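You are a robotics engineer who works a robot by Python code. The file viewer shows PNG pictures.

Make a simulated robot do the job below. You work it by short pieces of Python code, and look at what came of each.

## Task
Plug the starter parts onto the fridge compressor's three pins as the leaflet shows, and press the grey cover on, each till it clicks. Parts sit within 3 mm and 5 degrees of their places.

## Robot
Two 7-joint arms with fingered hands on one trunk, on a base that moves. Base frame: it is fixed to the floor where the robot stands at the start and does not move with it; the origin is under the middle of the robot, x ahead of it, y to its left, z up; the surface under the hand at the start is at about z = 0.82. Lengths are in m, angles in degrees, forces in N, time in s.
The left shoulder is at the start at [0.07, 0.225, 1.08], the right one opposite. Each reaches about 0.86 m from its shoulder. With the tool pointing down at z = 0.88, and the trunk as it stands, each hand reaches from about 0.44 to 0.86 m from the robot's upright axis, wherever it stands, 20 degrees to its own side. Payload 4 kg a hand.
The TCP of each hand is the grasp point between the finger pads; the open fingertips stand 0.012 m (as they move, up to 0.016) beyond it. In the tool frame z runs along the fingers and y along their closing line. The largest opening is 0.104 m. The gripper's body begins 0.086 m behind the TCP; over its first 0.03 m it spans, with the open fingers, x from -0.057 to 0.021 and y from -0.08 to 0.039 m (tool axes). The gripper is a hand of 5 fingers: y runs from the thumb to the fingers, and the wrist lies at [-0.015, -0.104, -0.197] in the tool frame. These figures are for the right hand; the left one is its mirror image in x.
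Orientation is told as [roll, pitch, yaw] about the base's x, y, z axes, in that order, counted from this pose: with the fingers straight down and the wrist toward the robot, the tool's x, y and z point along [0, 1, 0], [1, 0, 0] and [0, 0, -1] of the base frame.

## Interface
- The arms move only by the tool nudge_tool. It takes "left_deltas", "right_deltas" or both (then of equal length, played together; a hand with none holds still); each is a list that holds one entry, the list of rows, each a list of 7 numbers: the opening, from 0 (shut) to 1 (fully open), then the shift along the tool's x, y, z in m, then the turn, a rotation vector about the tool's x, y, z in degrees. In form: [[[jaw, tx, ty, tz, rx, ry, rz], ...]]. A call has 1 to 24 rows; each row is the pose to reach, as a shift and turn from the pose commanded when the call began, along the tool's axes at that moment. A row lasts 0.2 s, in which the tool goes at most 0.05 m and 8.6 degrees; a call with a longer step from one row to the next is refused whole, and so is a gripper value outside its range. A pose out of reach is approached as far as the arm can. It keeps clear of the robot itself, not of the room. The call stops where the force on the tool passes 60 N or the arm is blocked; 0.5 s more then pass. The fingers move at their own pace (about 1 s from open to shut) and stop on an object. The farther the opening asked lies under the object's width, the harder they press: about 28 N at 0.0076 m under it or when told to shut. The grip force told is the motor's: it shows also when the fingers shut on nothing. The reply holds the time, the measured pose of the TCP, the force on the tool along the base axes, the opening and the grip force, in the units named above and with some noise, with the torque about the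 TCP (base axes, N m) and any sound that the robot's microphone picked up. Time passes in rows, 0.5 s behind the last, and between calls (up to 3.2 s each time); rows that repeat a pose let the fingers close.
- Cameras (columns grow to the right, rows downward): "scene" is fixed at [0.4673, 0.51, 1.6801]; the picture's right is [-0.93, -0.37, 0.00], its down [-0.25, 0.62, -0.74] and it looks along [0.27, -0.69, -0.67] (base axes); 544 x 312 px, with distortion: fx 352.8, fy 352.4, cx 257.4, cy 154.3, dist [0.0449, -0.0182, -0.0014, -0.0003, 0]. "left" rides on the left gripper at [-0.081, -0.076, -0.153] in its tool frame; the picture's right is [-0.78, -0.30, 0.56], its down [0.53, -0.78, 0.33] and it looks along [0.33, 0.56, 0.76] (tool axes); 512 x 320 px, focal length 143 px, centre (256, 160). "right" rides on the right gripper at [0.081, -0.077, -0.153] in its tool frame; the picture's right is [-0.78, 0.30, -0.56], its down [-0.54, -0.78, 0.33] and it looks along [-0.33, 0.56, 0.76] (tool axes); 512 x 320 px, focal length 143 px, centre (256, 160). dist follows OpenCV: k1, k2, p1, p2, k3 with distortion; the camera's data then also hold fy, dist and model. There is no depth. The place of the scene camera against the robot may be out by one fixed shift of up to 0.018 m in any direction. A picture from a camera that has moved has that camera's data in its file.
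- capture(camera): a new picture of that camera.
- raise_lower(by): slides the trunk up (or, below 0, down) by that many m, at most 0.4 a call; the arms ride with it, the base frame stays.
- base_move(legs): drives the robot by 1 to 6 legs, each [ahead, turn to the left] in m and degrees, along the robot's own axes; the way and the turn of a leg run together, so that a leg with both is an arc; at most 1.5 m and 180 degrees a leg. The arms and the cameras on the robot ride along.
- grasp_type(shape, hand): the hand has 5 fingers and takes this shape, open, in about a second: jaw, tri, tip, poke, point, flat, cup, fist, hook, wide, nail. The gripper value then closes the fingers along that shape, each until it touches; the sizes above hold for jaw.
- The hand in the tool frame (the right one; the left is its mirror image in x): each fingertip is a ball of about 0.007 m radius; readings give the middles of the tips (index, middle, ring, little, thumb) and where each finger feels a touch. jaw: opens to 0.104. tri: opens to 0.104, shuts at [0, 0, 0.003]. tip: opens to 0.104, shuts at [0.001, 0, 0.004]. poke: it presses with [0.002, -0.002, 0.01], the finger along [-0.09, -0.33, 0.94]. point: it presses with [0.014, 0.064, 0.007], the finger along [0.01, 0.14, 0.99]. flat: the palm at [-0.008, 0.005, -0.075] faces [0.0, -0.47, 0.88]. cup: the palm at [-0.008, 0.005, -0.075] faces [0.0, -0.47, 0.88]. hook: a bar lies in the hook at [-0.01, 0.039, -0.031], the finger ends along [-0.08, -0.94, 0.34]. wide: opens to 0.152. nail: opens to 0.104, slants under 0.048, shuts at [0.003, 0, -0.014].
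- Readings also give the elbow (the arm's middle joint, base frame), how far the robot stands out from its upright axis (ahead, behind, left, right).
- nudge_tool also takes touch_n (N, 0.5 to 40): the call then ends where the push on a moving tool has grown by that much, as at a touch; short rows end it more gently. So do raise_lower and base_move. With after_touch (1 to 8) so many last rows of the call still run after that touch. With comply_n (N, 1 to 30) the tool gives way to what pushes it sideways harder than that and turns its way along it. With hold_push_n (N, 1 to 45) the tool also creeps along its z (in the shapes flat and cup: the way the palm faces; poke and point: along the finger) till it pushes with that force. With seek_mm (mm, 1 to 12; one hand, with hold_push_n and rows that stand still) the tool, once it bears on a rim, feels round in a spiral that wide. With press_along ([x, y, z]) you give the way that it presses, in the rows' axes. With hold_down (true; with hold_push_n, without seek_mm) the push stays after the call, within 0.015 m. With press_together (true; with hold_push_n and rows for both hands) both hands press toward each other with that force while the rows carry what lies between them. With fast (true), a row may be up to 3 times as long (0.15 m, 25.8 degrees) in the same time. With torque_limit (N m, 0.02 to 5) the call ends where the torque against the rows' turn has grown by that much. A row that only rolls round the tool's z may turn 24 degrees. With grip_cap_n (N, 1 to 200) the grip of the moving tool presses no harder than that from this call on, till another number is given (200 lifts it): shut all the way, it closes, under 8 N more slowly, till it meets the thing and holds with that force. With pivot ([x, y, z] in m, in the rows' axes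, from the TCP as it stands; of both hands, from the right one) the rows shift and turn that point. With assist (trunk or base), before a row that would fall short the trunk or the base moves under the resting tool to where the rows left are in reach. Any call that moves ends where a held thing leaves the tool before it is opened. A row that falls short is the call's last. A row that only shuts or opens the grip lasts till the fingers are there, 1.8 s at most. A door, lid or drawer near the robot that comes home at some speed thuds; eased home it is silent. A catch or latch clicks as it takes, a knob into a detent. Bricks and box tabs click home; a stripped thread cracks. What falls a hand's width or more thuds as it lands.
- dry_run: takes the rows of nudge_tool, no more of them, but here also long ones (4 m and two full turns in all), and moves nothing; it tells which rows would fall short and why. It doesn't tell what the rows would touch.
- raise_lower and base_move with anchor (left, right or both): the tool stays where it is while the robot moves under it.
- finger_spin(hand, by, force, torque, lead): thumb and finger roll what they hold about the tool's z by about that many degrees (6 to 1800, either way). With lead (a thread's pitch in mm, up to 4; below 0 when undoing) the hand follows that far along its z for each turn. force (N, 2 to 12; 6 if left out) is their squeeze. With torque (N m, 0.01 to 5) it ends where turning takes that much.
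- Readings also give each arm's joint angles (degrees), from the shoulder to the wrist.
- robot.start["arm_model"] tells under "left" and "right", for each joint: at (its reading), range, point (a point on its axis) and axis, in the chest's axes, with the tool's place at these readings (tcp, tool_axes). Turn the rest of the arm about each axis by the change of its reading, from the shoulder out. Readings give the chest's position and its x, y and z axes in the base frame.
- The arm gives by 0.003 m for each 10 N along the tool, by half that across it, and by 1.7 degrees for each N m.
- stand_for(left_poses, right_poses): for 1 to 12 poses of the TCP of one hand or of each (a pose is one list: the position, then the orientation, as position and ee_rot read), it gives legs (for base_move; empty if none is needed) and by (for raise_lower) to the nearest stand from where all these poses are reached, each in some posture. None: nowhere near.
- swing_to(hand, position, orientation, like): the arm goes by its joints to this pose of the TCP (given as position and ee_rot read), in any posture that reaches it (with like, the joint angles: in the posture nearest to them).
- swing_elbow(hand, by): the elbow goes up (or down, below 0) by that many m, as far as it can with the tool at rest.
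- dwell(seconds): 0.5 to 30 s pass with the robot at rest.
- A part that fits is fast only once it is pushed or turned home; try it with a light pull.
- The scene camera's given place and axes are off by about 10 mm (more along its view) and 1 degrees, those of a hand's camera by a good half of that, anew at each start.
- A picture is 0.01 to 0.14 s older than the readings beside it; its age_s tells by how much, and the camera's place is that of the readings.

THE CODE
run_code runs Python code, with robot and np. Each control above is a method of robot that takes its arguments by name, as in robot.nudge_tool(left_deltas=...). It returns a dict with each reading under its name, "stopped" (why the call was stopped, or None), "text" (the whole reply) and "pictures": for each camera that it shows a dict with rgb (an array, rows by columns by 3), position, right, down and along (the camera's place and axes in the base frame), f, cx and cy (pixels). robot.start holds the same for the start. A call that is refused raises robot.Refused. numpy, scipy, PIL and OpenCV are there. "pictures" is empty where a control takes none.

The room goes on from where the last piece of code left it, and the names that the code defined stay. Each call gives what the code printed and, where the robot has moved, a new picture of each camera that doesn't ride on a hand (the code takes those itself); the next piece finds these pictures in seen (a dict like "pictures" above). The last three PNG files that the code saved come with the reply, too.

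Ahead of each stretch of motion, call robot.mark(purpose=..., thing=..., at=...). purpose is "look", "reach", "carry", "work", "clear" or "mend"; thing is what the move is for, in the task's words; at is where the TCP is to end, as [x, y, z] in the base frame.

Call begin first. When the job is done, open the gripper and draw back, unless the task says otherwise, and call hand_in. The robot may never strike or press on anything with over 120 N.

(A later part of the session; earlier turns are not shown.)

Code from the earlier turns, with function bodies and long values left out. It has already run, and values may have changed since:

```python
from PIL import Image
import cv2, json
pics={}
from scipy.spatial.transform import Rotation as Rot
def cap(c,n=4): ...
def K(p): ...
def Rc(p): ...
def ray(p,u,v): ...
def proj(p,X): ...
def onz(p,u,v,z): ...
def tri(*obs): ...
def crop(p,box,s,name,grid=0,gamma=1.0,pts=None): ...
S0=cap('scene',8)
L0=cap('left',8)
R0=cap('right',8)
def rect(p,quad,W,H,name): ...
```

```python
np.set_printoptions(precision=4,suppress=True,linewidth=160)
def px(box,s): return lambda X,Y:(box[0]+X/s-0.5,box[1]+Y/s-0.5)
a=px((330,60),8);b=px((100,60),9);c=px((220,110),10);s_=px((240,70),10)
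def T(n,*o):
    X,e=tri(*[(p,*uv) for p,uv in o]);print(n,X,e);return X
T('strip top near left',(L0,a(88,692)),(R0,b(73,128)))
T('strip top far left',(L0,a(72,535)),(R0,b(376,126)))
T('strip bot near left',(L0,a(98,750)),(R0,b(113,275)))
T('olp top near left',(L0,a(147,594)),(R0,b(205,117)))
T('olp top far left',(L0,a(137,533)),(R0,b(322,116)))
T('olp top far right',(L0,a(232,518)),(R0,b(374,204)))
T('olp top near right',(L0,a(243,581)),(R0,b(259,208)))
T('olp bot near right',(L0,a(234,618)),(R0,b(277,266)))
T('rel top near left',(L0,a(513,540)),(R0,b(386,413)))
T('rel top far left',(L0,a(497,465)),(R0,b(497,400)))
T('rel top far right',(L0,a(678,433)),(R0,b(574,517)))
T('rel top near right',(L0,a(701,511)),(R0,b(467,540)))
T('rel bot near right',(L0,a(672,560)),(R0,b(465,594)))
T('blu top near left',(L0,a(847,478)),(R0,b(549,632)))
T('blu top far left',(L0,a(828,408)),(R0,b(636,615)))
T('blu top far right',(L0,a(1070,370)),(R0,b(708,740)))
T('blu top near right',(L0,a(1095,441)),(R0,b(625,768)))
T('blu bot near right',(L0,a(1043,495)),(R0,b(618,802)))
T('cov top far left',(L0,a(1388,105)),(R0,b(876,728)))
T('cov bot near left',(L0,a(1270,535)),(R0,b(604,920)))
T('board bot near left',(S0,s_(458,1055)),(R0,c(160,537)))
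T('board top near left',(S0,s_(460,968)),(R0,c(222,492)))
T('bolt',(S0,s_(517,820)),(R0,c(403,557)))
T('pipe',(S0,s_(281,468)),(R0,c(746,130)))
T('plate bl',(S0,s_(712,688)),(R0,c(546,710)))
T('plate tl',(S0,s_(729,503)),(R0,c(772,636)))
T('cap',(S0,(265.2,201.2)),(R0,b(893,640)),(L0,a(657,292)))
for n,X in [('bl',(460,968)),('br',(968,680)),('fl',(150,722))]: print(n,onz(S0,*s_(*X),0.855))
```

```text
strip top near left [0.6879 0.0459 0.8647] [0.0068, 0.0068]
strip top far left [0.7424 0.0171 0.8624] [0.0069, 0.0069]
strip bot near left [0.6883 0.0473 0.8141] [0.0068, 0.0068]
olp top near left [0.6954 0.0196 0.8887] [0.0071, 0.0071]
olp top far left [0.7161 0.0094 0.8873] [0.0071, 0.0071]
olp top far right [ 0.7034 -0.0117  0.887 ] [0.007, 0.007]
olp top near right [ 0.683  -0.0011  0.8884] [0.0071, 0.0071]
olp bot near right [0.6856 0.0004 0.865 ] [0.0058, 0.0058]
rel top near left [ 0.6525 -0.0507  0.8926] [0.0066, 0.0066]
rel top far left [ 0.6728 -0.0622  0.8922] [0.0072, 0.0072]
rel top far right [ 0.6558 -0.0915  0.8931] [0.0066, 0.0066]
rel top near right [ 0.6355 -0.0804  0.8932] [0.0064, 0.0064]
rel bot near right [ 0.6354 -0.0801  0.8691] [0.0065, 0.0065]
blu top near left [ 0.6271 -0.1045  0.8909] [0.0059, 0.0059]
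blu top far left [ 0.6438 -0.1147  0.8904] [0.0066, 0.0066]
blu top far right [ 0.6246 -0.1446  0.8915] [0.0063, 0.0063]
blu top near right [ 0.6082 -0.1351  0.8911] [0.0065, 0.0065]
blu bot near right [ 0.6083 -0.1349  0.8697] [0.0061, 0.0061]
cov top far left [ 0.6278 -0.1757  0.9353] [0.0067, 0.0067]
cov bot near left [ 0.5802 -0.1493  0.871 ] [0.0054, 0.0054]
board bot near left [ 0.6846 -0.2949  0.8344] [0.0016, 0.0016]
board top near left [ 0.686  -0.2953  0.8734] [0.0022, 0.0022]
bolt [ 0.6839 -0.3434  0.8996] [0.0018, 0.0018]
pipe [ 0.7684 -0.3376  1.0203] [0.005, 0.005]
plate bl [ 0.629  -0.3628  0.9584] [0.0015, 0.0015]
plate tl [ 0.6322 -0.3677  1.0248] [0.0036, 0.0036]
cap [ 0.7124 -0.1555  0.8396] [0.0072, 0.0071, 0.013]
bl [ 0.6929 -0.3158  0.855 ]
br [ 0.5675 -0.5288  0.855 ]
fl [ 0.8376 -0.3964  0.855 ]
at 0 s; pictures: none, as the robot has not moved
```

```python
from scipy.optimize import least_squares
AM=robot.start['arm_model']
R0m=np.array([[0,1,0],[1,0,0],[0,0,-1.]]).T
def e2R(e): return Rot.from_euler('xyz',e,degrees=True).as_matrix()@R0m
def R2e(R): return Rot.from_matrix(R@R0m.T).as_euler('xyz',degrees=True)
def fk(h,q,full=False):
    m=AM[h];R=np.eye(3);p=np.zeros(3);pts=[]
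    for i in range(7):
        ax=np.array(m['axis'][i]);ax=ax/np.linalg.norm(ax);pt=np.array(m['point'][i])
        pts.append(R@pt+p)
        Ri=Rot.from_rotvec(ax*np.radians(q[i]-m['at'][i])).as_matrix()
        p=p+R@(pt-Ri@pt);R=R@Ri
    o=(R@np.array(m['tcp'])+p,R@np.array(m['tool_axes']).T)
    return o+(np.array(pts),) if full else o
def ik(h,P,Rt,q0,wm=0.02):
    rg=np.array(AM[h]['range']);mid=rg.mean(1);hw=(rg[:,1]-rg[:,0])/2
    def f(q):
        p,R=fk(h,q)
        return np.r_[(p-P)*100,Rot.from_matrix(R@Rt.T).as_rotvec()*20,wm*((q-mid)/hw)**3*5]
    r=least_squares(f,np.clip(q0,rg[:,0]+1,rg[:,1]-1),bounds=(rg[:,0],rg[:,1]),max_nfev=60)
    return r.x,np.linalg.norm(r.fun[:6]),np.min(np.minimum(r.x-rg[:,0],rg[:,1]-r.x))
th=np.radians(-30.5);n=np.array([np.cos(th),np.sin(th),0]);t=np.array([-np.sin(th),np.cos(th),0]);up=np.array([0,0,1.])
def W(a,b,z): return a*n+b*t+z*up
def NT(X): return np.array([X@n,X@t,X[2]])
def Rgrip(h,a):
    a=np.radians(a);z=np.cos(a)*n-np.sin(a)*up;y=-t if h=='right' else t
    return np.array([np.cross(y,z),y,z]).T
for nm,uv,z in [('bucket rim',(430,263),0.25),('bucket bottom',(417,283),0.0),('table corner',(403,167),0.83),('table edge',(215,310),0.83),('scale corner',(489,197),0.05),('scale2',(447,238),0.05),('leaf br',(222,202),0.83),('leaf bl',(107,310),0.83)]:
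    X=onz(S0,*uv,z);print(nm,X,NT(X))
for uv in [(1380,320),(150,100),(690,950)]:
    X=onz(R0,uv[0]/3,uv[1]/3,0.825);print(X,NT(X))
for uv in [(0,780),(200,760),(325,900),(530,890)]:
    X=onz(R0,uv[0]/3,uv[1]/3,0.28);print('base/bucket',X,NT(X))
def toChest(P,Rt,st):
    x,y,hd,zc=st;Rb=Rot.from_euler('z',hd,degrees=True).as_matrix()
    return Rb.T@(P-np.array([x,y,zc])),Rb.T@Rt
targets={'olp':W(0.6,0.359,0.876),'cov':W(0.6,0.137,0.9),'pin':W(0.715,-0.024,0.99),'pre':W(0.62,-0.024,0.99)}
import time;t0=time.time()
for h,sts in [('left',[(0,0,0,1.08),(0,0,-30,1.08),(0.1,-0.06,-30,1.08),(0.12,-0.12,-30,1.08),(0.1,-0.15,-15,1.08),(0.1,-0.15,-15,1.25),(0.12,-0.12,-30,1.25),(0.1,-0.06,-30,1.25)]),('right',[(0,0,0,1.08),(0.2,0.1,-30,1.08),(0.25,0.2,-30,1.2),(0.25,0.2,-55,1.2)])]:
  for st in sts:
    out=[]
    for k,P in targets.items():
        q,e,m=ik(h,*toChest(P,Rgrip(h,40),st),AM[h]['at']);out.append(f'{k} e{e:.2f} m{m:.0f} {np.round(q).astype(int)}')
    print(h,st);[print('   ',o) for o in out]
print(time.time()-t0)
```

```text
bucket rim [ 0.0654 -0.568   0.25  ] [ 0.3446 -0.4562  0.25  ]
bucket bottom [ 0.0518 -0.6137  0.    ] [ 0.3561 -0.5025  0.    ]
table corner [ 0.3246 -0.4857  0.83  ] [ 0.5262 -0.2537  0.83  ]
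table edge [0.7021 0.1933 0.83  ] [0.5068 0.5229 0.83  ]
scale corner [-0.3003 -1.3177  0.05  ] [ 0.4101 -1.2878  0.05  ]
scale2 [-0.0705 -0.9125  0.05  ] [ 0.4024 -0.822   0.05  ]
leaf br [ 0.8338 -0.1155  0.83  ] [0.7771 0.3237 0.83  ]
leaf bl [0.9425 0.2864 0.83  ] [0.6667 0.7251 0.83  ]
[-2.5984  2.8021  0.825 ] [-3.661   1.0956  0.825 ]
[0.7102 0.1844 0.825 ] [0.5184 0.5193 0.825 ]
[ 0.3585 -0.4335  0.825 ] [ 0.5289 -0.1915  0.825 ]
base/bucket [0.2246 0.1242 0.28  ] [0.1305 0.221  0.28  ]
base/bucket [ 0.2801 -0.0066  0.28  ] [0.2447 0.1365 0.28  ]
base/bucket [ 0.1812 -0.2238  0.28  ] [ 0.2698 -0.1009  0.28  ]
base/bucket [ 0.2318 -0.469   0.28  ] [ 0.4377 -0.2864  0.28  ]
left (0, 0, 0, 1.08)
    olp e0.00 m24 [ 48   1 -46  84 -15 -85 119]
    cov e0.00 m4 [  59  -19  -69   74  -10 -104  140]
    pin e11.00 m0 [ 92 -23 -90  63  32 -76 158]
    pre e7.50 m0 [ 95 -23 -90  75  37 -93 165]
left (0, 0, -30, 1.08)
    olp e0.00 m24 [ 22  13  -5 114 -27 -91 100]
    cov e0.00 m11 [  30  -11  -27  105  -53 -104  108]
    pin e0.00 m6 [  79  -17  -60   47   -3 -108  145]
    pre e1.23 m0 [  52  -23  -40   79  -47 -115  121]
left (0.1, -0.06, -30, 1.08)
    olp e0.00 m7 [  6  11   1 137 -28 -96  94]
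    cov e0.00 m8 [  12  -15  -34  126  -67 -106   99]
    pin e1.88 m0 [  48  -23  -40   86  -51 -115  118]
    pre e4.14 m0 [  31  -23  -49  107  -67 -115  109]
left (0.12, -0.12, -30, 1.08)
    olp e0.01 m0 [ -4  19  11 144 -16 -95  97]
    cov e0.00 m5 [   4  -13  -33  139  -69 -104   93]
    pin e1.80 m0 [  37  -23  -39  102  -63 -115  106]
    pre e3.54 m0 [  22  -23  -51  119  -77 -115   99]
left (0.1, -0.15, -15, 1.08)
    olp e0.00 m13 [ 12  26 -10 131 -11 -93 104]
    cov e0.00 m11 [  11  -12  -38  131  -58 -103   94]
    pin e2.11 m0 [  44  -23  -50   95  -44 -115  115]
    pre e3.61 m0 [  27  -23  -57  115  -63 -115  104]
left (0.1, -0.15, -15, 1.25)
    olp e0.00 m31 [ -5  17  -9 113 -26 -62 113]
    cov e0.00 m21 [  6  10 -49 115 -47 -94 132]
    pin e0.00 m4 [  29  -19  -55   85  -47 -104  132]
    pre e0.00 m3 [   9  -20  -57  103  -66 -103  122]
left (0.12, -0.12, -30, 1.25)
    olp e0.00 m21 [-22  32  -6 123 -28 -72 136]
    cov e0.00 m17 [ -5  10 -40 122 -55 -98 133]
    pin e0.00 m6 [  22  -17  -43   93  -59 -106  127]
    pre e0.00 m4 [   5  -19  -49  107  -74 -106  122]
left (0.1, -0.06, -30, 1.25)
    olp e0.00 m26 [-10  24 -11 118 -32 -75 130]
    cov e0.00 m19 [ -2  -4 -34 111 -62 -90 128]
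    pin e0.00 m4 [  35  -19  -47   75  -48 -108  138]
    pre e0.00 m1 [  17  -22  -49   93  -66 -110  129]
right (0, 0, 0, 1.08)
    olp e3.32 m0 [  81  -23  -90   26 -149  109   -3]
    cov e0.00 m12 [ 112    5 -132   89  -96  103   32]
    pin e0.00 m11 [ 121   38 -130   98 -115  104    9]
    pre e0.00 m9 [ 131   33 -137  116 -103  106   25]
right (0.2, 0.1, -30, 1.08)
    olp e4.00 m0 [  92  -23 -105   80 -121  115   22]
    cov e0.00 m16 [ 120   -7 -125  115  -98   99   42]
    pin e0.00 m18 [ 123   29 -125  114 -119   97    9]
    pre e0.00 m11 [ 133   28 -129  133 -111   99   23]
right (0.25, 0.2, -30, 1.2)
    olp e0.00 m3 [  84  -20 -124   82 -119  110   36]
    cov e0.00 m10 [  98   10 -137  120 -127  103   47]
    pin e0.00 m15 [  98   51 -117  114 -149   93    1]
    pre e0.00 m8 [  89   61 -111  134 -156  106    2]
right (0.25, 0.2, -55, 1.2)
    olp e4.75 m0 [  61  -23 -105   81 -164  109    2]
    cov e0.00 m14 [  92   -9 -126  101 -137   99   25]
    pin e0.00 m23 [  99   12 -119   90 -141   80   -2]
    pre e0.00 m15 [  94   24 -113  113 -149   94    0]
8.978123903274536
at 0 s; pictures: none, as the robot has not moved
```

```python
def rod(a,th):
    Kx=np.array([[0,-a[2],a[1]],[a[2],0,-a[0]],[-a[1],a[0],0]]);return np.eye(3)+np.sin(th)*Kx+(1-np.cos(th))*Kx@Kx
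MD={h:dict(ax=np.array(AM[h]['axis'])/np.linalg.norm(AM[h]['axis'],axis=1)[:,None],pt=np.array(AM[h]['point']),at=np.array(AM[h]['at']),rg=np.array(AM[h]['range']),tcp=np.array(AM[h]['tcp']),Rt=Rot.from_matrix(np.array(AM[h]['tool_axes']).T).as_matrix()) for h in AM}
def fkJ(h,q):
    m=MD[h];R=np.eye(3);p=np.zeros(3);P=np.zeros((7,3));A=np.zeros((7,3));d=np.radians(q-m['at'])
    for i in range(7):
        P[i]=R@m['pt'][i]+p;A[i]=R@m['ax'][i];Ri=rod(m['ax'][i],d[i]);p=p+R@(m['pt'][i]-Ri@m['pt'][i]);R=R@Ri
    x=R@m['tcp']+p
    return x,R@m['Rt'],np.vstack([np.cross(A,x-P).T,0.25*A.T]),P
def ik2(h,P,Rt,q0,it=40):
    m=MD[h];rg=m['rg'];q=np.array(q0,float)
    for k in range(it):
        x,R,J,_=fkJ(h,q);e=np.r_[P-x,0.25*Rot.from_matrix(Rt@R.T).as_rotvec()]
        Jp=J.T@np.linalg.inv(J@J.T+1e-4*np.eye(6));dq=Jp@e
        g=np.exp(-(q-rg[:,0])/15)-np.exp(-(rg[:,1]-q)/15)
        if k<it-4: dq+=(np.eye(7)-Jp@J)@g*0.35
        mx=np.abs(dq).max()
        if mx>0.5:dq*=0.5/mx
        q=np.clip(q+np.degrees(dq),rg[:,0],rg[:,1])
    err=np.linalg.norm(e);mg=np.min(np.minimum(q-rg[:,0],rg[:,1]-q))
    return q,err,mg-err*1000
import itertools
def evalst(h,st,a,q0,ks=('olp','pin','pre')):
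    ms=[];qs=[]
    for k in ks:
        q,e,m=ik2(h,*toChest(targets[k],Rgrip(h,a),st),q0,25);ms.append(m);qs.append(q)
    return ms,qs
t0=time.time();res=[]
for h,q0 in [('left',[20,10,-45,100,-45,-90,125]),('right',[100,20,-120,100,-120,100,20])]:
  for bn,bt,hd,zc in itertools.product([0.05,0.15],([-0.2,-0.1,0,0.1] if h=='left' else [0.1,0.25,0.4]),[-45,-30,-15,0],[1.08,1.2,1.32]):
    B=W(bn,bt,0);st=(B[0],B[1],hd,zc)
    ms,qs=evalst(h,st,40,q0);res.append((min(ms),h,bn,bt,hd,zc,np.round(ms),qs))
for h in ['left','right']:
  for r in sorted([r for r in res if r[1]==h],key=lambda r:-r[0])[:10]: print(r[1:7],np.round(r[7][0]),np.round(r[7][2]))
print(time.time()-t0)
```

```text
('left', 0.05, -0.2, -45, 1.32, array([41., 27., 25.])) [-22.  34.  23.  87. -15. -40. 131.] [  2.   4. -13. 115. -51. -90. 124.]
('left', 0.05, -0.2, -30, 1.32, array([40., 25., 24.])) [  0.  37.  -3.  81. -17. -44. 132.] [ 13.   1. -30. 103. -48. -91. 127.]
('left', 0.15, -0.2, -30, 1.32, array([40., 24., 23.])) [-21.  34.  10.  96. -18. -42. 132.] [ -4.   0. -32. 119. -58. -91. 124.]
('left', 0.15, -0.2, -15, 1.32, array([43., 19., 20.])) [  2.  35. -14.  89. -18. -44. 129.] [  6.  -3. -45. 109. -54. -91. 125.]
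('left', 0.05, -0.1, -45, 1.32, array([37., 22., 18.])) [-20.  27.  16.  98. -25. -52. 135.] [  8.  -5. -23. 104. -60. -96. 129.]
('left', 0.05, -0.2, -45, 1.2, array([38., 19., 16.])) [-28.  40.  34. 105.   1. -56. 120.] [ 13.  -5.  -8. 126. -56. -99. 100.]
('left', 0.15, -0.1, -45, 1.32, array([30., 18., 16.])) [-36.  16.  24. 110. -28. -46. 133.] [ -8.  -7. -30. 118. -70. -97. 129.]
('left', 0.05, -0.2, -15, 1.32, array([44., 15., 19.])) [ 21.  27. -22.  69. -19. -42. 128.] [ 24.  -4. -47.  89. -42. -90. 132.]
('left', 0.05, -0.2, -30, 1.2, array([45., 18., 15.])) [ -2.  48.   0.  99.  -2. -60. 126.] [  21.   -7.  -25.  113.  -52. -100.  107.]
('left', 0.15, -0.2, -45, 1.32, array([30., 25., 15.])) [-36.  22.  34.  99. -14. -35. 126.] [-15.   2. -18. 129. -59. -91. 125.]
('right', 0.05, 0.4, -30, 1.08, array([15., 23., 21.])) [ 110.   -4. -126.  101. -109.  100.   31.] [ 112.   73. -110.  121. -143.   90.  -24.]
('right', 0.05, 0.4, -15, 1.08, array([14., 18., 14.])) [ 114.   11. -133.  114. -105.  101.   42.] [ 103.  100.  -96.  130. -147.   93.  -32.]
('right', 0.05, 0.25, -15, 1.2, array([ 9., 16.,  9.])) [  87.  -11. -127.   75. -114.  106.   34.] [ 101.   68. -124.  132. -150.  106.    9.]
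('right', 0.05, 0.4, 0, 1.08, array([ 8., 17., 10.])) [ 116.   29. -139.  127. -106.  106.   50.] [  90.  128.  -84.  134. -144.   85.  -35.]
('right', 0.05, 0.4, -30, 1.2, array([13., 13.,  7.])) [  89.   -4. -128.   91. -125.  102.   33.] [  96.   70. -116.  118. -157.   84.   -9.]
('right', 0.05, 0.4, -45, 1.08, array([ 6., 29., 26.])) [ 103.  -17. -117.   88. -119.  101.   18.] [ 112.   47. -113.  108. -138.   82.  -19.]
('right', 0.05, 0.4, -45, 1.2, array([ 6., 19., 13.])) [  81.  -17. -121.   77. -137.  102.   18.] [  99.   44. -120.  106. -151.   78.   -6.]
('right', 0.05, 0.25, -15, 1.32, array([11., 10.,  5.])) [  64.  -12. -123.   54. -135.  102.   28.] [  86.   59. -130.  120. -159.   99.   25.]
('right', 0.15, 0.4, -30, 1.08, array([12., 21.,  4.])) [ 116.  -11. -125.  116.  -97.  101.   49.] [ 110.   88. -104.  140. -144.   98.  -26.]
('right', 0.05, 0.25, -15, 1.08, array([11., 14.,  4.])) [ 108.  -11. -127.   86.  -98.  104.   32.] [ 125.   70. -123.  135. -135.  111.   -3.]
9.868816137313843
at 0 s; pictures: none, as the robot has not moved
```

```python
res=[]
for bn,bt,hd,zc in itertools.product([0.0,0.06,0.12],[0,-0.05,-0.1],[-75,-60,-45,-30],[1.25,1.33,1.41]):
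    B=W(bn,bt,0);st=(B[0],B[1],hd,zc)
    ms,qs=evalst('left',st,40,[10,10,-25,100,-45,-90,125]);res.append((min(ms),'left',bn,bt,hd,zc,np.round(ms),qs))
for r in sorted(res,key=lambda r:-r[0])[:22]: print(r[1:7],np.round(r[7][0]),np.round(r[7][2]))
def ortho(p,z,xr,yr,s=1000):
    xs=np.arange(xr[1],xr[0],-1/s);ys=np.arange(yr[1],yr[0],-1/s)
    Y,X=np.meshgrid(ys,xs);P=np.c_[X.ravel(),Y.ravel(),np.full(X.size,z)]
    uv=proj(p,P).reshape(X.shape+(2,)).astype(np.float32)
    ok=((P-p['position'])@np.array(p['along'])>0.02).reshape(X.shape)
    return cv2.remap(np.clip(p['rgb'],0,255).astype(np.float32),uv[...,0],uv[...,1],cv2.INTER_CUBIC)*ok[...,None]
rows=[]
for z in [0.2,0.3]:
    ims=[ortho(p,z,(-0.4,0.6),(-0.9,0.4),400) for p in (L0,R0,S0)]
    for im in ims:
        for r_ in (0.1,0.2,0.3,0.4): cv2.circle(im,(160,240),int(r_*400),(0,255,255),1)
    rows.append(np.hstack(ims))
Image.fromarray(np.clip(255*(np.clip(np.vstack(rows),0,255)/255)**0.7,0,255).astype(np.uint8)).save('a.png')
```

```text
('left', 0.0, -0.1, -75, 1.41, array([33., 33., 26.])) [-24.  10.  58.  73. -31. -25. 132.] [ -8.   3.  11. 106. -53. -85. 141.]
('left', 0.0, -0.1, -60, 1.41, array([36., 29., 25.])) [-16.  15.  38.  75. -37. -32. 136.] [  3.   2.  -6.  95. -56. -86. 141.]
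('left', 0.0, -0.1, -75, 1.33, array([33., 28., 24.])) [-33.  11.  57.  91. -16. -38. 125.] [ -5.   1.  14. 118. -54. -91. 126.]
('left', 0.0, -0.05, -75, 1.41, array([29., 30., 23.])) [-23.   6.  54.  80. -36. -31. 136.] [ -3.   0.   7. 101. -58. -88. 142.]
('left', 0.06, -0.1, -60, 1.41, array([32., 26., 23.])) [-24.   9.  41.  83. -37. -30. 135.] [ -6.  -0.  -9. 104. -60. -88. 142.]
('left', 0.0, -0.1, -60, 1.33, array([41., 27., 23.])) [-25.  20.  36.  92. -22. -45. 130.] [  5.   0.  -4. 107. -57. -92. 128.]
('left', 0.06, -0.1, -75, 1.41, array([25., 28., 23.])) [-29.   2.  60.  81. -31. -23. 132.] [-16.  -0.   7. 113. -57. -87. 143.]
('left', 0.0, -0.05, -60, 1.41, array([33., 25., 22.])) [-16.  12.  33.  80. -41. -37. 139.] [  8.  -1. -10.  89. -59. -89. 144.]
('left', 0.0, -0.1, -45, 1.41, array([34., 22., 22.])) [ -3.  18.  17.  70. -41. -36. 138.] [ 14.  -1. -23.  83. -54. -86. 144.]
('left', 0.0, -0.05, -75, 1.33, array([31., 26., 21.])) [-32.   8.  52.  97. -23. -44. 128.] [  1.  -2.   9. 113. -60. -93. 128.]
('left', 0.0, 0, -75, 1.41, array([26., 27., 21.])) [-22.   3.  48.  85. -42. -37. 140.] [  3.  -2.   3.  95. -61. -90. 144.]
('left', 0.12, -0.1, -60, 1.41, array([25., 24., 21.])) [-30.   2.  44.  89. -38. -26. 136.] [-14.  -2. -13. 111. -64. -90. 145.]
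('left', 0.06, -0.1, -45, 1.41, array([34., 22., 21.])) [-14.  15.  21.  81. -40. -36. 138.] [  4.  -2. -25.  93. -59. -89. 143.]
('left', 0.06, -0.1, -60, 1.33, array([34., 24., 20.])) [-32.  13.  40. 100. -23. -43. 129.] [ -3.  -3.  -8. 116. -62. -94. 128.]
('left', 0.0, -0.1, -45, 1.33, array([41., 23., 20.])) [-10.  26.  14.  88. -26. -50. 131.] [ 16.  -3. -22.  94. -55. -93. 132.]
('left', 0.06, -0.05, -75, 1.41, array([21., 26., 20.])) [-29.  -2.  55.  87. -38. -28. 137.] [-10.  -3.   2. 108. -61. -91. 144.]
('left', 0.12, -0.1, -45, 1.41, array([33., 21., 20.])) [-23.  10.  24.  88. -41. -33. 138.] [ -5.  -3. -27. 101. -64. -90. 144.]
('left', 0.0, -0.05, -60, 1.33, array([39., 25., 20.])) [-23.  18.  31.  97. -28. -51. 133.] [ 10.  -3.  -9. 101. -61. -95. 131.]
('left', 0.06, -0.05, -60, 1.41, array([29., 23., 19.])) [-23.   6.  35.  88. -42. -36. 140.] [ -1.  -4. -14.  98. -63. -92. 145.]
('left', 0.0, 0, -75, 1.33, array([29., 25., 19.])) [-31.   6.  46. 102. -29. -50. 133.] [  6.  -4.   4. 107. -64. -96. 130.]
('left', 0.06, -0.1, -45, 1.33, array([40., 21., 18.])) [-20.  23.  18.  98. -27. -49. 132.] [  6.  -5. -24. 105. -61. -95. 130.]
('left', 0.0, 0, -60, 1.41, array([29., 21., 18.])) [-15.   9.  28.  83. -45. -43. 143.] [ 13.  -5. -14.  82. -61. -92. 148.]
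at 0 s; pictures: a.png
```

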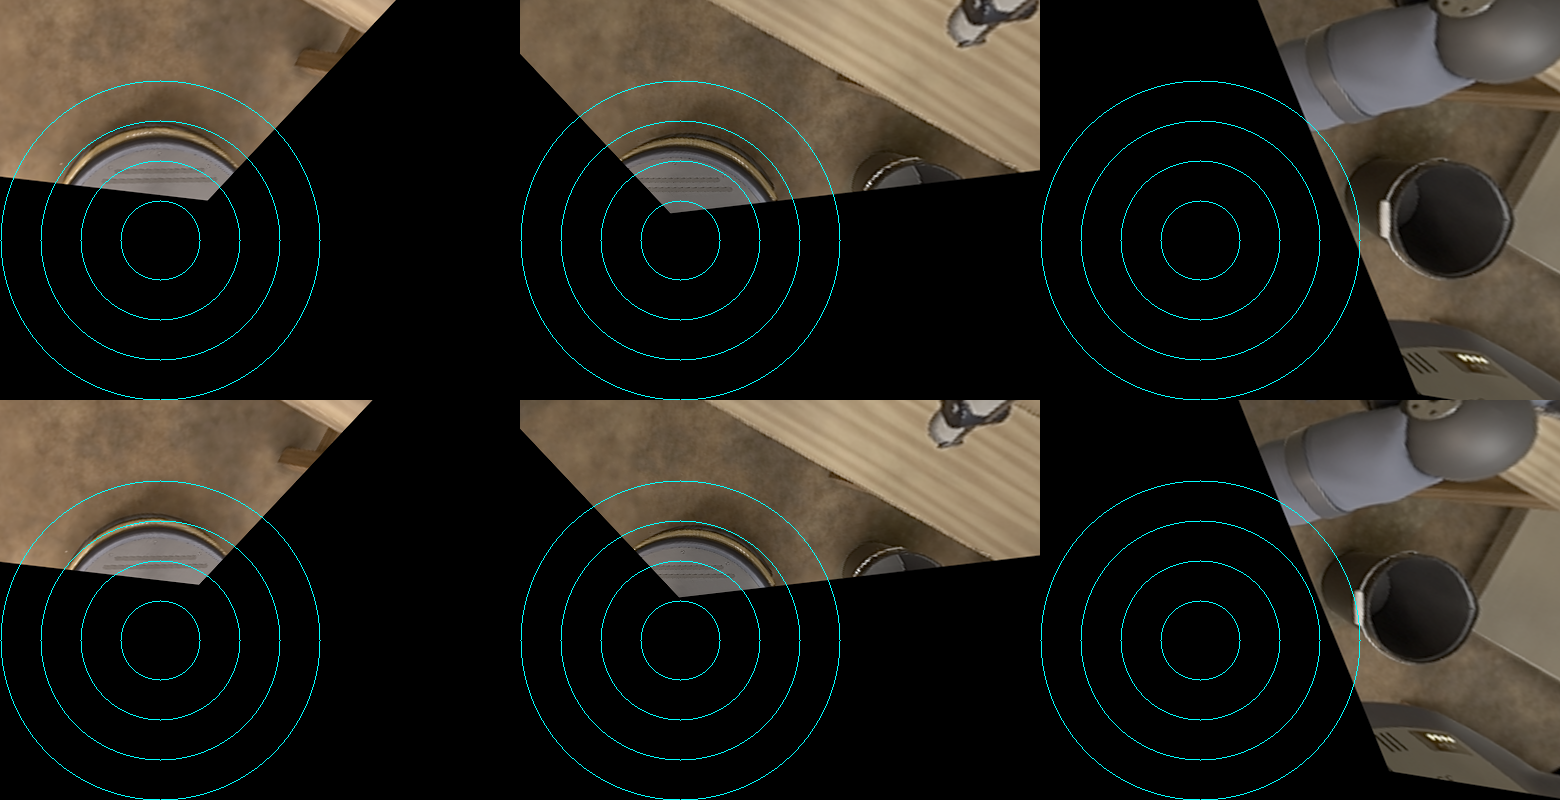

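```python
ST=(0,0,-55,1.38)
def camtool(p,pos,R): return R.T@(p['position']-pos), Rc(p)@R
CAM0={'left':camtool(L0,np.array(robot.start['left_position']),e2R([0,0,0])),'right':camtool(R0,np.array(robot.start['right_position']),e2R([0,0,0]))}
print(CAM0)
def body(h,P,R,op=0.06):
    s=1 if h=='right' else -1
    B=[((0,op,0),.012),((-.045,op,-.015),.014),((0,-op,0),.012),((0,op,-.04),.02),((-.04,op,-.05),.02),((0,-.05,-.05),.018),((-.017,.01,-.095),.045),((-.017,-.04,-.125),.048),((-.015,-.075,-.16),.052),((-.015,-.104,-.197),.058),((.081,-.077,-.153),.028)]
    return [(P+R@(np.array(c)*[s,1,1]),r) for c,r in B]
def armsph(h,q,st):
    x,y,hd,zc=st;Rb=Rot.from_euler('z',hd,degrees=True).as_matrix();_,_,_,P=fkJ(h,q);P=P@Rb.T+[x,y,zc]
    return [(P[3]+(P[5]-P[3])*f,.058) for f in np.linspace(0,1,6)]+[(P[1]+(P[3]-P[1])*f,.06) for f in (.33,.66)]
def boxd(X,lo,hi): return np.linalg.norm(np.maximum(0,np.maximum(np.array(lo)-X,X-np.array(hi))))
BOX=[((.52,-.26,.7),(.95,1.5,.828)),((.735,-.155,.8),(.91,.11,.875)),((.745,-.12,.8),(.91,.075,1.10)),((.80,-.16,.95),(.85,.12,1.07)),((.725,-.06,.95),(.8,.015,1.03)),((.92,-2,0),(2,2,3))]
def envd(sp): return min(boxd(NT(c),lo,hi)-r for c,r in sp for lo,hi in BOX)
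LS=[];qL={}
for k,P in list(targets.items())+[('mid',W(.58,0.0,.98))]:
    q,e,m=ik2('left',*toChest(P,Rgrip('left',40),ST),[10,10,-25,100,-45,-90,125]);qL[k]=q;print(k,np.round(q),m)
    LS+=body('left',P,Rgrip('left',40),0.04)+armsph('left',q,ST)
LC=np.array([c for c,r in LS]);LR=np.array([r for c,r in LS])
PIN=W(.725,-.024,.99)
rng=np.random.default_rng(0);cands=[];t0=time.time()
pc,Rct=CAM0['right']
while time.time()-t0<40:
    C=W(rng.uniform(.62,.70),rng.uniform(-.30,-.15),rng.uniform(.95,1.08))
    u,v=rng.uniform(45,470),rng.uniform(35,285)
    if not(u<200 or v<95): continue
    d=Rct.T@np.array([(u-256)/142.8,(v-160)/142.8,1]);d/=np.linalg.norm(d);w=(PIN-C)/np.linalg.norm(PIN-C)
    R=(Rot.from_rotvec(w*rng.uniform(0,2*np.pi))*Rot.align_vectors([w],[d])[0]).as_matrix()
    P=C-R@pc;sp=body('right',P,R)
    ed=envd(sp)
    if ed<0.03: continue
    ld=min((np.linalg.norm(LC-c,axis=1)-LR-r).min() for c,r in sp)
    if ld<0.02: continue
    q,e,m=ik2('right',*toChest(P,R,ST),AM['right']['at'],30)
    if m<8: continue
    sp2=armsph('right',q,ST);ld=min(ld,min((np.linalg.norm(LC-c,axis=1)-LR-r).min() for c,r in sp2))
    if ld<0.02: continue
    cs=142.8/np.sqrt(142.8**2+(u-256)**2+(v-160)**2)
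    cands.append((np.linalg.norm(PIN-C)*cs**1.3/142.8*1000,NT(C),(round(u),round(v)),NT(P),R2e(R),np.round(q),round(m),round(ed,3),round(ld,3),P,R))
print(len(cands))
for c_ in sorted(cands,key=lambda c:c[0])[:25]: print(round(c_[0],2),np.round(c_[1],2),c_[2],np.round(c_[3],2),np.round(c_[4]),*c_[5:9])
```

```text
{'left': (array([-0.0822, -0.0767, -0.1522]), array([[-0.7763, -0.2956,  0.5568],
       [ 0.5347, -0.7767,  0.333 ],
       [ 0.334 ,  0.5562,  0.761 ]])), 'right': (array([ 0.082 , -0.0787, -0.1528]), array([[-0.7754,  0.2979, -0.5568],
       [-0.5361, -0.7765,  0.3312],
       [-0.3337,  0.5553,  0.7618]]))}
olp [-13.  11.  22.  88. -42. -48. 137.] 33.56886003132842
cov [ -2.   3.  -5.  89. -56. -75. 147.] 24.533830852134685
pin [ 32.  -4. -17.  61. -53. -87. 148.] 19.309823505924783
pre [ 17.  -7. -19.  82. -60. -94. 144.] 16.441598832517002
mid [  8.  -6. -19.  91. -62. -94. 144.] 16.910599713223114
2
0.92 [ 0.63 -0.28  1.08] (53, 248) [ 0.57 -0.19  0.93] [   7.   59. -119.] [  58.   -0.  -71.   34. -100.   67.  -85.] 23 0.037 0.052
1.01 [ 0.65 -0.26  1.08] (102, 235) [ 0.6  -0.15  0.92] [  18.   61. -110.] [ 60. -13. -66.  13. -98.  60. -97.] 10 0.031 0.024
at 0 s; pictures: none, as the robot has not moved
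```

```python
BL=np.array([b[0] for b in BOX]);BH=np.array([b[1] for b in BOX]);NTm=np.array([n,t,up])
def envd(sp):
    C=np.array([c for c,r in sp])@NTm.T;r=np.array([r for c,r in sp])
    return (np.linalg.norm(np.maximum(0,np.maximum(BL[None]-C[:,None],C[:,None]-BH[None])),axis=2)-r[:,None]).min()
def leftd(sp):
    C=np.array([c for c,r in sp]);r=np.array([r for c,r in sp])
    return (np.linalg.norm(C[:,None]-LC[None],axis=2)-r[:,None]-LR[None]).min()
cands=[];t0=time.time();cnt=[0,0,0]
seeds=[AM['right']['at'],[40,20,-30,60,-90,60,-85],[30,20,0,70,0,40,-60],[30,20,0,70,60,-60,-60]]
while time.time()-t0<50:
    C=W(rng.uniform(.56,.72),rng.uniform(-.36,-.18),rng.uniform(.90,1.10))
    u,v=rng.uniform(40,475),rng.uniform(30,290)
    if not(u<200 or v<95): continue
    d=Rct.T@np.array([(u-256)/142.8,(v-160)/142.8,1]);d/=np.linalg.norm(d);w=(PIN-C)/np.linalg.norm(PIN-C)
    ax=np.cross(d,w);R=rod(w,rng.uniform(0,2*np.pi))@rod(ax/np.linalg.norm(ax),np.arccos(d@w))
    P=C-R@pc;sp=body('right',P,R);cnt[0]+=1
    ed=envd(sp)
    if ed<0.025: continue
    ld=leftd(sp)
    if ld<0.02: continue
    cnt[1]+=1
    Pc,Rch=toChest(P,R,ST)
    if np.linalg.norm(Pc+Rch@np.array([-.015,-.104,-.197])-[.07,-.225,0])>0.615: continue
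    cnt[2]+=1
    q,e,m=max([ik2('right',Pc,Rch,s,22) for s in seeds[:3]],key=lambda r:r[2])
    if m<8: continue
    sp2=armsph('right',q,ST);ld=min(ld,leftd(sp2))
    if ld<0.02: continue
    cs=142.8/np.sqrt(142.8**2+(u-256)**2+(v-160)**2)
    cands.append((np.linalg.norm(PIN-C)*cs**1.3/142.8*1000,NT(C),(round(u),round(v)),NT(P),R2e(R),np.round(q),round(m),round(ed,3),round(ld,3),P,R))
print(len(cands),cnt)
cands.sort(key=lambda c:c[0])
for c_ in cands[:30]: print(round(c_[0],2),np.round(c_[1],2),c_[2],np.round(c_[3],2),np.round(c_[4]),*c_[5:9])
```

```text
168 [75887, 15628, 168]
0.86 [ 0.56 -0.23  1.1 ] (45, 54) [ 0.51 -0.17  0.93] [ 38.  49. -61.] [  54.   12.  -76.   57.  -97.   57. -113.] 35 0.03 0.022
0.86 [ 0.61 -0.26  1.09] (60, 285) [ 0.57 -0.18  0.92] [  14.   50. -123.] [  61.    5.  -85.   52. -108.   58.  -56.] 28 0.038 0.02
0.87 [ 0.61 -0.27  1.09] (43, 262) [ 0.58 -0.2   0.92] [  25.   47. -104.] [  55.    5.  -74.   48. -116.   56.  -75.] 28 0.026 0.047
0.9 [ 0.58 -0.25  1.06] (61, 71) [ 0.5  -0.12  0.94] [ 69.  71. -41.] [  48.    4.  -63.   42.  -83.   68. -118.] 27 0.037 0.023
0.95 [ 0.57 -0.28  1.01] (61, 254) [ 0.51 -0.11  0.94] [-64.  67. 158.] [ 51.   6. -73.  47. -77.  67. -64.] 29 0.05 0.021
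0.95 [ 0.56 -0.24  1.09] (48, 124) [ 0.52 -0.15  0.93] [ 35.  56. -81.] [  53.   13.  -78.   64. -102.   54.  -87.] 36 0.039 0.025
0.96 [ 0.57 -0.28  1.01] (75, 282) [ 0.51 -0.12  0.95] [-64.  56. 154.] [ 55.   5. -76.  46. -74.  72. -53.] 28 0.07 0.022
1.01 [ 0.6  -0.35  1.07] (42, 288) [ 0.56 -0.26  0.9 ] [  23.   55. -109.] [ 57.  12. -80.  45. -96.  53. -83.] 35 0.029 0.109
1.01 [ 0.56 -0.32  1.07] (42, 271) [ 0.6  -0.26  0.9 ] [ 49.  34. -89.] [  52.   14.  -81.   52. -125.   28.  -72.] 37 0.044 0.093
1.02 [ 0.59 -0.28  1.01] (99, 282) [ 0.54 -0.12  0.92] [-46.  63. 169.] [ 55.   3. -78.  43. -81.  64. -55.] 26 0.031 0.028
1.02 [ 0.58 -0.29  1.01] (92, 289) [ 0.52 -0.13  0.93] [-56.  58. 162.] [ 56.   4. -77.  41. -77.  71. -56.] 27 0.05 0.038
1.02 [ 0.56 -0.3   1.08] (61, 39) [ 0.64 -0.2   1.22] [-110.  -10.   89.] [ 57.   9. -60.  44. -11.  67. -24.] 32 0.177 0.044
1.03 [ 0.57 -0.33  1.09] (43, 271) [ 0.52 -0.22  0.94] [   4.   58. -131.] [  57.   17.  -79.   62. -100.   63.  -62.] 40 0.046 0.066
1.03 [ 0.56 -0.29  1.08] (40, 185) [ 0.5  -0.17  0.94] [  15.   68. -111.] [ 51.  16. -73.  63. -95.  61. -76.] 39 0.047 0.032
1.05 [ 0.59 -0.3   1.1 ] (67, 263) [ 0.55 -0.21  0.93] [  20.   53. -116.] [  58.   13.  -82.   61. -109.   56.  -59.] 36 0.042 0.05
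1.05 [ 0.58 -0.31  1.06] (45, 124) [ 0.49 -0.17  0.95] [ 46.  80. -67.] [  51.    8.  -63.   41.  -82.   76. -110.] 31 0.049 0.036
1.06 [ 0.58 -0.28  1.02] (70, 202) [ 0.52 -0.12  0.93] [ -41.   82. -174.] [ 48.   6. -69.  47. -80.  61. -82.] 29 0.03 0.023
1.06 [ 0.58 -0.29  1.08] (75, 268) [ 0.62 -0.24  0.91] [ 50.  34. -89.] [  55.    9.  -85.   48. -124.   27.  -68.] 32 0.025 0.067
1.06 [ 0.6  -0.33  1.09] (42, 237) [ 0.54 -0.23  0.94] [  14.   59. -112.] [ 59.  14. -80.  52. -93.  62. -82.] 37 0.046 0.069
1.07 [ 0.58 -0.3   1.09] (45, 133) [ 0.51 -0.2   0.94] [ 36.  64. -76.] [  53.   13.  -70.   52.  -89.   64. -106.] 36 0.047 0.052
1.07 [ 0.57 -0.32  1.05] (49, 250) [ 0.5  -0.18  0.94] [ -33.   68. -166.] [ 54.  14. -74.  55. -85.  70. -67.] 37 0.058 0.046
1.07 [ 0.58 -0.27  1.1 ] (76, 242) [ 0.63 -0.23  0.92] [ 51.  26. -82.] [  51.    7.  -74.   47. -133.   27.  -80.] 30 0.037 0.06
1.07 [ 0.58 -0.3   1.07] (76, 270) [ 0.51 -0.16  0.96] [ -31.   60. -172.] [ 59.  11. -80.  58. -87.  70. -49.] 34 0.071 0.028
1.07 [ 0.57 -0.26  1.09] (99, 45) [ 0.68 -0.17  1.21] [-100.  -11.   78.] [ 59.   8. -66.  49.  -7.  46. -21.] 31 0.138 0.025
1.08 [ 0.56 -0.31  1.09] (68, 35) [ 0.65 -0.22  1.23] [-107.  -14.   86.] [ 58.  10. -60.  43.  -9.  64. -20.] 33 0.18 0.061
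1.09 [ 0.57 -0.34  1.03] (445, 35) [ 0.7  -0.29  1.16] [-140.   21.    6.] [  38.  -12.  -20.   41.   -7.   31. -129.] 11 0.079 0.02
1.09 [ 0.56 -0.34  1.04] (66, 286) [ 0.48 -0.18  0.97] [-60.  53. 162.] [ 58.  13. -78.  51. -73.  80. -53.] 35 0.105 0.033
1.09 [ 0.57 -0.34  1.08] (42, 253) [ 0.54 -0.24  0.91] [  28.   56. -104.] [  48.   16.  -65.   59. -112.   57.  -79.] 39 0.027 0.098
1.1 [ 0.6  -0.31  1.08] (67, 247) [ 0.52 -0.18  0.96] [ -29.   63. -162.] [ 60.  10. -78.  50. -84.  74. -65.] 33 0.073 0.025
1.1 [ 0.57 -0.35  1.07] (59, 285) [ 0.61 -0.28  0.9 ] [ 51.  37. -88.] [  52.   11.  -76.   43. -108.   27.  -91.] 34 0.058 0.121
at 0 s; pictures: none, as the robot has not moved
```

```python
ST=(0.08*np.cos(np.radians(-48)),0.08*np.sin(np.radians(-48)),-48,1.36)
LS=[];qL={}
for k,P in list(targets.items())+[('mid',W(.58,0.0,.98))]:
    q,e,m=ik2('left',*toChest(P,Rgrip('left',40),ST),[10,10,-25,100,-45,-90,125]);qL[k]=q;print(k,np.round(q),m)
    LS+=body('left',P,Rgrip('left',40),0.04)+armsph('left',q,ST)
LC=np.array([c for c,r in LS]);LR=np.array([r for c,r in LS])
cands=[];t0=time.time();cnt=[0,0,0]
while time.time()-t0<50:
    C=W(rng.uniform(.62,.72),rng.uniform(-.36,-.20),rng.uniform(.93,1.08))
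    u,v=rng.uniform(45,475),rng.uniform(35,280)
    if not(u<200 or v<95): continue
    d=Rct.T@np.array([(u-256)/142.8,(v-160)/142.8,1]);d/=np.linalg.norm(d);w=(PIN-C)/np.linalg.norm(PIN-C)
    ax=np.cross(d,w);R=rod(w,rng.uniform(0,2*np.pi))@rod(ax/np.linalg.norm(ax),np.arccos(d@w))
    P=C-R@pc;cnt[0]+=1
    Pc,Rch=toChest(P,R,ST)
    if np.linalg.norm(Pc+Rch@np.array([-.015,-.104,-.197])-[.07,-.225,0])>0.615: continue
    sp=body('right',P,R)
    ed=envd(sp)
    if ed<0.025: continue
    ld=leftd(sp)
    if ld<0.03: continue
    cnt[2]+=1
    q,e,m=max([ik2('right',Pc,Rch,s,22) for s in seeds[:2]],key=lambda r:r[2])
    if m<8: continue
    sp2=armsph('right',q,ST);ld=min(ld,leftd(sp2))
    if ld<0.03: continue
    cs=142.8/np.sqrt(142.8**2+(u-256)**2+(v-160)**2)
    cands.append((np.linalg.norm(PIN-C)*cs**1.3/142.8*1000,NT(C),(round(u),round(v)),NT(P),R2e(R),np.round(q),round(m),round(ed,3),round(ld,3),P,R))
print(len(cands),cnt)
cands.sort(key=lambda c:c[0])
for c_ in cands[:30]: print(round(c_[0],2),np.round(c_[1],2),c_[2],np.round(c_[3],2),np.round(c_[4]),*c_[5:9])
```

```text
olp [-21.  11.  17. 100. -40. -50. 136.] 33.63450119800894
cov [-11.   3. -14. 102. -58. -78. 146.] 26.217671274207934
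pin [ 22.  -7. -25.  78. -56. -94. 143.] 16.4489634851504
pre [  7. -10. -28.  94. -65. -98. 140.] 13.407718028442108
mid [ -1.  -8. -29. 102. -68. -97. 140.] 14.597068638915017
816 [61840, 0, 834]
0.65 [ 0.64 -0.21  1.08] (47, 38) [ 0.83 -0.19  1.11] [-50. -43.  42.] [ 52.  -1. -33.  40. -57.  31.  48.] 22 0.041 0.042
0.65 [ 0.62 -0.2   1.04] (68, 35) [ 0.8  -0.22  0.99] [ -8. -42.  -3.] [  57.    8.  -78.   40. -145.  -10. -160.] 12 0.029 0.033
0.7 [ 0.69 -0.22  1.06] (47, 121) [ 0.58 -0.15  0.93] [ 27.  69. -66.] [  55.    8.  -70.   44.  -87.   77. -115.] 31 0.028 0.041
0.71 [ 0.64 -0.21  1.07] (73, 41) [ 0.81 -0.16  1.13] [-69. -38.  60.] [ 49.  -1. -33.  46. -54.  37.  32.] 22 0.043 0.039
0.71 [ 0.64 -0.24  1.04] (52, 47) [ 0.77 -0.16  1.17] [-95. -36.  86.] [ 47.  -0. -28.  42. -39.  61.   7.] 23 0.067 0.037
0.71 [ 0.69 -0.21  1.07] (56, 136) [ 0.59 -0.14  0.93] [ 21.  66. -74.] [  56.    8.  -70.   47.  -91.   76. -108.] 31 0.033 0.033
0.71 [ 0.63 -0.23  1.06] (55, 38) [ 0.53 -0.14  0.93] [ 58.  68. -34.] [  48.   17.  -67.   60.  -83.   73. -119.] 40 0.026 0.037
0.75 [ 0.7  -0.24  1.06] (47, 210) [ 0.59 -0.16  0.92] [   1.   67. -106.] [ 55.  10. -69.  49. -94.  76. -92.] 33 0.029 0.044
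0.77 [ 0.64 -0.23  1.06] (85, 37) [ 0.81 -0.18  1.13] [-71. -38.  63.] [ 49.  -0. -30.  43. -51.  42.  28.] 23 0.055 0.054
0.78 [ 0.62 -0.25  1.05] (46, 252) [ 0.74 -0.22  0.9 ] [ 61.   3. -67.] [  37.    8.  -51.   47. -134.    6. -118.] 30 0.03 0.067
0.79 [ 0.62 -0.23  1.08] (51, 92) [ 0.75 -0.24  0.94] [ 25. -19. -31.] [  70.   12. -114.   47. -110.   -5. -130.] 33 0.068 0.04
0.79 [ 0.63 -0.24  1.03] (80, 46) [ 0.78 -0.19  1.14] [-86. -42.  75.] [ 45.  -0. -26.  42. -40.  54.  12.] 23 0.061 0.052
0.8 [ 0.71 -0.29  1.04] (47, 271) [ 0.59 -0.19  0.93] [ -27.   64. -139.] [ 57.  10. -70.  44. -91.  83. -84.] 32 0.032 0.058
0.8 [ 0.7  -0.24  1.08] (74, 258) [ 0.62 -0.17  0.92] [   5.   56. -113.] [  55.   13.  -72.   59. -106.   71.  -72.] 36 0.031 0.032
0.82 [ 0.63 -0.22  1.03] (116, 44) [ 0.8  -0.17  1.1 ] [-72. -40.  60.] [ 44.  -1. -29.  45. -47.  40.  21.] 22 0.031 0.044
0.83 [ 0.64 -0.22  1.06] (122, 36) [ 0.81 -0.15  1.13] [-74. -29.  65.] [ 48.  -0. -34.  48. -56.  38.  25.] 23 0.042 0.031
0.83 [ 0.66 -0.26  1.04] (61, 88) [ 0.54 -0.14  0.94] [ 83.  78. -15.] [  49.   13.  -65.   47.  -75.   79. -120.] 36 0.027 0.039
0.83 [ 0.69 -0.26  1.07] (61, 240) [ 0.59 -0.17  0.93] [  -4.   62. -119.] [ 54.  15. -70.  59. -99.  75. -77.] 38 0.037 0.044
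0.83 [ 0.65 -0.26  1.08] (60, 265) [ 0.74 -0.23  0.92] [ 57.   7. -65.] [  42.   10.  -55.   49. -129.   15. -117.] 33 0.048 0.08
0.83 [ 0.64 -0.23  1.07] (66, 206) [ 0.75 -0.2   0.92] [ 51.  -4. -54.] [  60.   10. -102.   41. -108.   -6. -110.] 33 0.048 0.055
0.83 [ 0.64 -0.28  1.06] (53, 270) [ 0.55 -0.16  0.94] [ -30.   60. -157.] [ 51.  21. -70.  73. -95.  78. -52.] 37 0.051 0.03
0.85 [ 0.66 -0.25  1.05] (69, 100) [ 0.55 -0.14  0.94] [ 66.  75. -32.] [  49.   13.  -65.   50.  -79.   76. -117.] 36 0.027 0.041
0.87 [ 0.65 -0.29  1.02] (45, 94) [ 0.52 -0.16  0.94] [127.  80.  27.] [  47.   15.  -65.   45.  -68.   84. -120.] 31 0.027 0.045
0.87 [ 0.7  -0.29  1.02] (70, 272) [ 0.58 -0.17  0.92] [ -43.   66. -160.] [ 55.  10. -68.  42. -86.  83. -81.] 32 0.027 0.055
0.87 [ 0.64 -0.27  1.08] (50, 244) [ 0.55 -0.16  0.94] [ -13.   62. -138.] [  50.   23.  -69.   78. -102.   75.  -54.] 40 0.051 0.031
0.87 [ 0.65 -0.29  1.03] (50, 80) [ 0.52 -0.17  0.96] [135.  81.  38.] [  50.   15.  -68.   44.  -66.   87. -120.] 28 0.045 0.034
0.88 [ 0.68 -0.27  0.99] (87, 269) [ 0.57 -0.13  0.94] [-70.  61. 168.] [ 52.   9. -68.  44. -78.  84. -70.] 31 0.041 0.03
0.88 [ 0.68 -0.26  1.06] (69, 113) [ 0.57 -0.16  0.94] [ 48.  72. -47.] [  52.   13.  -66.   47.  -82.   77. -119.] 36 0.03 0.045
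0.88 [ 0.63 -0.29  1.05] (56, 271) [ 0.74 -0.24  0.9 ] [ 64.   7. -67.] [  49.   14.  -81.   43. -116.   -5. -101.] 37 0.041 0.1
0.88 [ 0.71 -0.27  1.02] (100, 268) [ 0.59 -0.14  0.93] [ -48.   62. -168.] [ 57.   6. -69.  41. -86.  84. -72.] 29 0.041 0.032
at 0 s; pictures: none, as the robot has not moved
```

```python
from scipy.optimize import minimize
def vcam(h,P,R,cal=None):
    pc_,Rc_=(cal or CAM0)[h];M=Rc_@R.T
    return dict(position=P+R@pc_,right=M[0],down=M[1],along=M[2],f=142.8,cx=256.,cy=160.)
KEY=np.array([W(.73,-.024+a_,.99+b_) for a_ in(-.032,.032) for b_ in (-.038,.038)]+[W(.66,-.024,.99),W(.66,-.024,.955),W(.66,-.024,1.025)])
def cost(x,pr=False):
    P=x[:3];R=e2R(x[3:]*100);v=vcam('right',P,R);uv=proj(v,KEY);c=proj(v,PIN)[0]
    pen=np.maximum(0,15-uv[:,0]).sum()+np.maximum(0,uv[:,1]-305).sum()+np.maximum(0,uv[:,0]-215).sum()+np.maximum(0,15-uv[:,1]).sum()
    sp=body('right',P,R);ed=envd(sp);ld=leftd(sp)
    Pc,Rch=toChest(P,R,ST);d=np.linalg.norm(Pc+Rch@np.array([-.015,-.104,-.197])-[.07,-.225,0])
    cs=142.8/np.sqrt(142.8**2+(c[0]-256)**2+(c[1]-160)**2);C=NT(v['position'])
    res=np.linalg.norm(PIN-v['position'])*cs**1.3/142.8*1000
    if pr: print(res,C,c,NT(P),x[3:]*100,ed,ld,d,uv)
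    return res+0.05*pen+100*max(0,.035-ed)+100*max(0,.06-ld)+100*max(0,d-.595)+3*max(0,C[2]-1.0)+6*abs(C[0]-.665)
x0=np.r_[W(.74,-.23,.92),np.array([57,7,-65])/100]
r=minimize(cost,x0,method='Nelder-Mead',options=dict(maxiter=2500,xatol=1e-4,fatol=1e-4));cost(r.x,True)
OBS_P=r.x[:3];OBS_R=e2R(r.x[3:]*100)
qR,e,m=ik2('right',*toChest(OBS_P,OBS_R,ST),[42,10,-55,49,-129,15,-117]);print(qR,e,m,leftd(armsph('right',qR,ST)),envd(armsph('right',qR,ST)))
crop(R0,(0,0,512,320),2,'a.png',pts=proj(vcam('right',OBS_P,OBS_R),KEY))
```

```text
1.0567260400166267 [ 0.6467 -0.2388  1.0974] [111.5677 221.6823] [ 0.7374 -0.1945  0.936 ] [ 55.7692   6.257  -56.9894] 0.05307021750322659 0.06000467244818438 0.5949988649443282 [[161.5357 217.494 ]
 [ 93.9125 199.0606]
 [126.4927 229.6315]
 [ 50.6663 217.3199]
 [ 78.395  295.7641]
 [120.1587 289.9345]
 [ 15.0115 304.6115]]
[  52.623    13.9416  -78.5968   51.0846 -109.3723    9.9312 -118.4669] 1.524445141070936e-07 36.9414958812622 0.07332483862725458 0.16424962006049243
at 0 s; pictures: a.png
```

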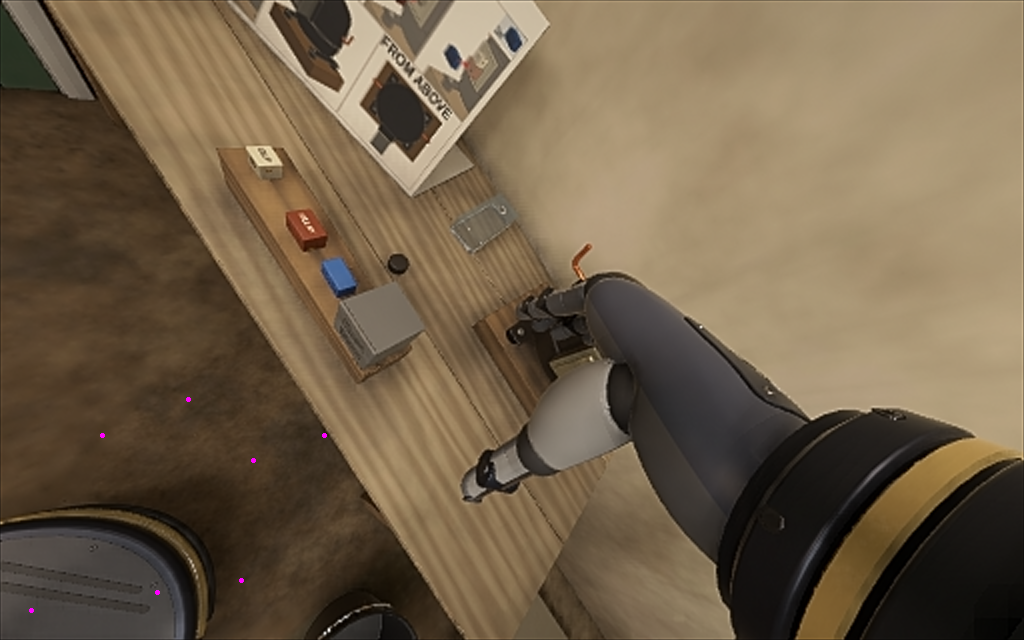

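```python
KEY=np.array([W(.73,-.024+a_,.99+b_) for a_ in(-.032,.032) for b_ in (-.038,.038)]+[W(.60,-.024,.99),W(.60,.05,.99),W(.66,-.024,1.025)])
def cost(x,pr=False):
    P=x[:3];R=e2R(x[3:]*100);v=vcam('right',P,R);uv=proj(v,KEY);c=proj(v,PIN)[0]
    pen=np.maximum(0,20-uv[:,0]).sum()+np.maximum(0,uv[:,1]-300).sum()+np.maximum(0,uv[:,0]-205).sum()+np.maximum(0,20-uv[:,1]).sum()
    sp=body('right',P,R);ed=envd(sp);ld=leftd(sp)
    Pc,Rch=toChest(P,R,ST);d=np.linalg.norm(Pc+Rch@np.array([-.015,-.104,-.197])-[.07,-.225,0])
    cs=142.8/np.sqrt(142.8**2+(c[0]-256)**2+(c[1]-160)**2);C=NT(v['position'])
    res=np.linalg.norm(PIN-v['position'])*cs**1.3/142.8*1000
    if pr: print(res,C,c,NT(P),x[3:]*100,ed,ld,d,uv)
    return res+0.05*pen+100*max(0,.035-ed)+100*max(0,.045-ld)+100*max(0,d-.60)+2*max(0,C[2]-1.0)+10*abs(C[0]-.69)
best=None
for x0 in [np.r_[W(.59,-.17,.93),np.array([-4,62,-119])/100],np.r_[W(.58,-.15,.93),np.array([27,69,-66])/100],np.r_[W(.58,-.17,.93),np.array([-43,66,-160])/100]]:
  for it in range(3):
    r=minimize(cost,x0,method='Nelder-Mead',options=dict(maxiter=1200,xatol=1e-4,fatol=1e-4));x0=r.x
  print(r.fun);cost(r.x,True)
  if best is None or r.fun<best.fun: best=r
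r=best
OBS_P=r.x[:3];OBS_R=e2R(r.x[3:]*100)
qR,e,m=ik2('right',*toChest(OBS_P,OBS_R,ST),[54,15,-70,59,-99,75,-77]);print(qR,e,m,leftd(armsph('right',qR,ST)),envd(armsph('right',qR,ST)))
crop(R0,(0,0,512,320),2,'a.png',pts=proj(vcam('right',OBS_P,OBS_R),KEY))
```

```text
1.0233173465359586
0.8947878494396596 [ 0.69   -0.2669  1.0642] [ 76.5086 243.2537] [ 0.5988 -0.1688  0.9288] [  -3.9774   63.8111 -121.2237] 0.03500065609367388 0.045005068382845244 0.5790893068495117 [[108.8888 197.4814]
 [ 20.0078 279.7247]
 [ 97.7473 221.2772]
 [ 21.8882 297.947 ]
 [186.8558 272.9078]
 [165.3756 285.84  ]
 [118.8049 299.9968]]
1.164500279141231
0.9886442490870809 [ 0.69   -0.2489  1.0879] [ 89.2341 144.6024] [ 0.604  -0.1716  0.9366] [ 36.2093  61.3965 -60.4191] 0.03500129235260897 0.04500323406711056 0.5988911111086725 [[136.642  124.7106]
 [ 41.4734 142.4129]
 [110.8637 139.4246]
 [ 20.0057 161.1075]
 [152.9377 227.2952]
 [123.9125 229.9556]
 [ 89.9905 211.8552]]
1.010984295256482
0.9278585326833652 [ 0.6864 -0.2942  1.0235] [ 70.8175 249.646 ] [ 0.575  -0.1702  0.9314] [ -44.2785   69.28   -161.3553] 0.03530005087934797 0.045003030628368655 0.5999997800323402 [[ 87.0785 205.3697]
 [ 20.0009 299.9826]
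 [ 89.229  220.7037]
 [ 39.4867 296.7773]
 [187.0513 253.087 ]
 [172.7735 258.5676]
 [127.7382 286.6924]]
[ 57.8873  14.53   -79.4099  48.4069 -73.6495  76.6102 -80.9182] 6.545526566939871e-10 37.53001628084464 0.09506345943640876 0.19804404499746925
at 0 s; pictures: a.png
```

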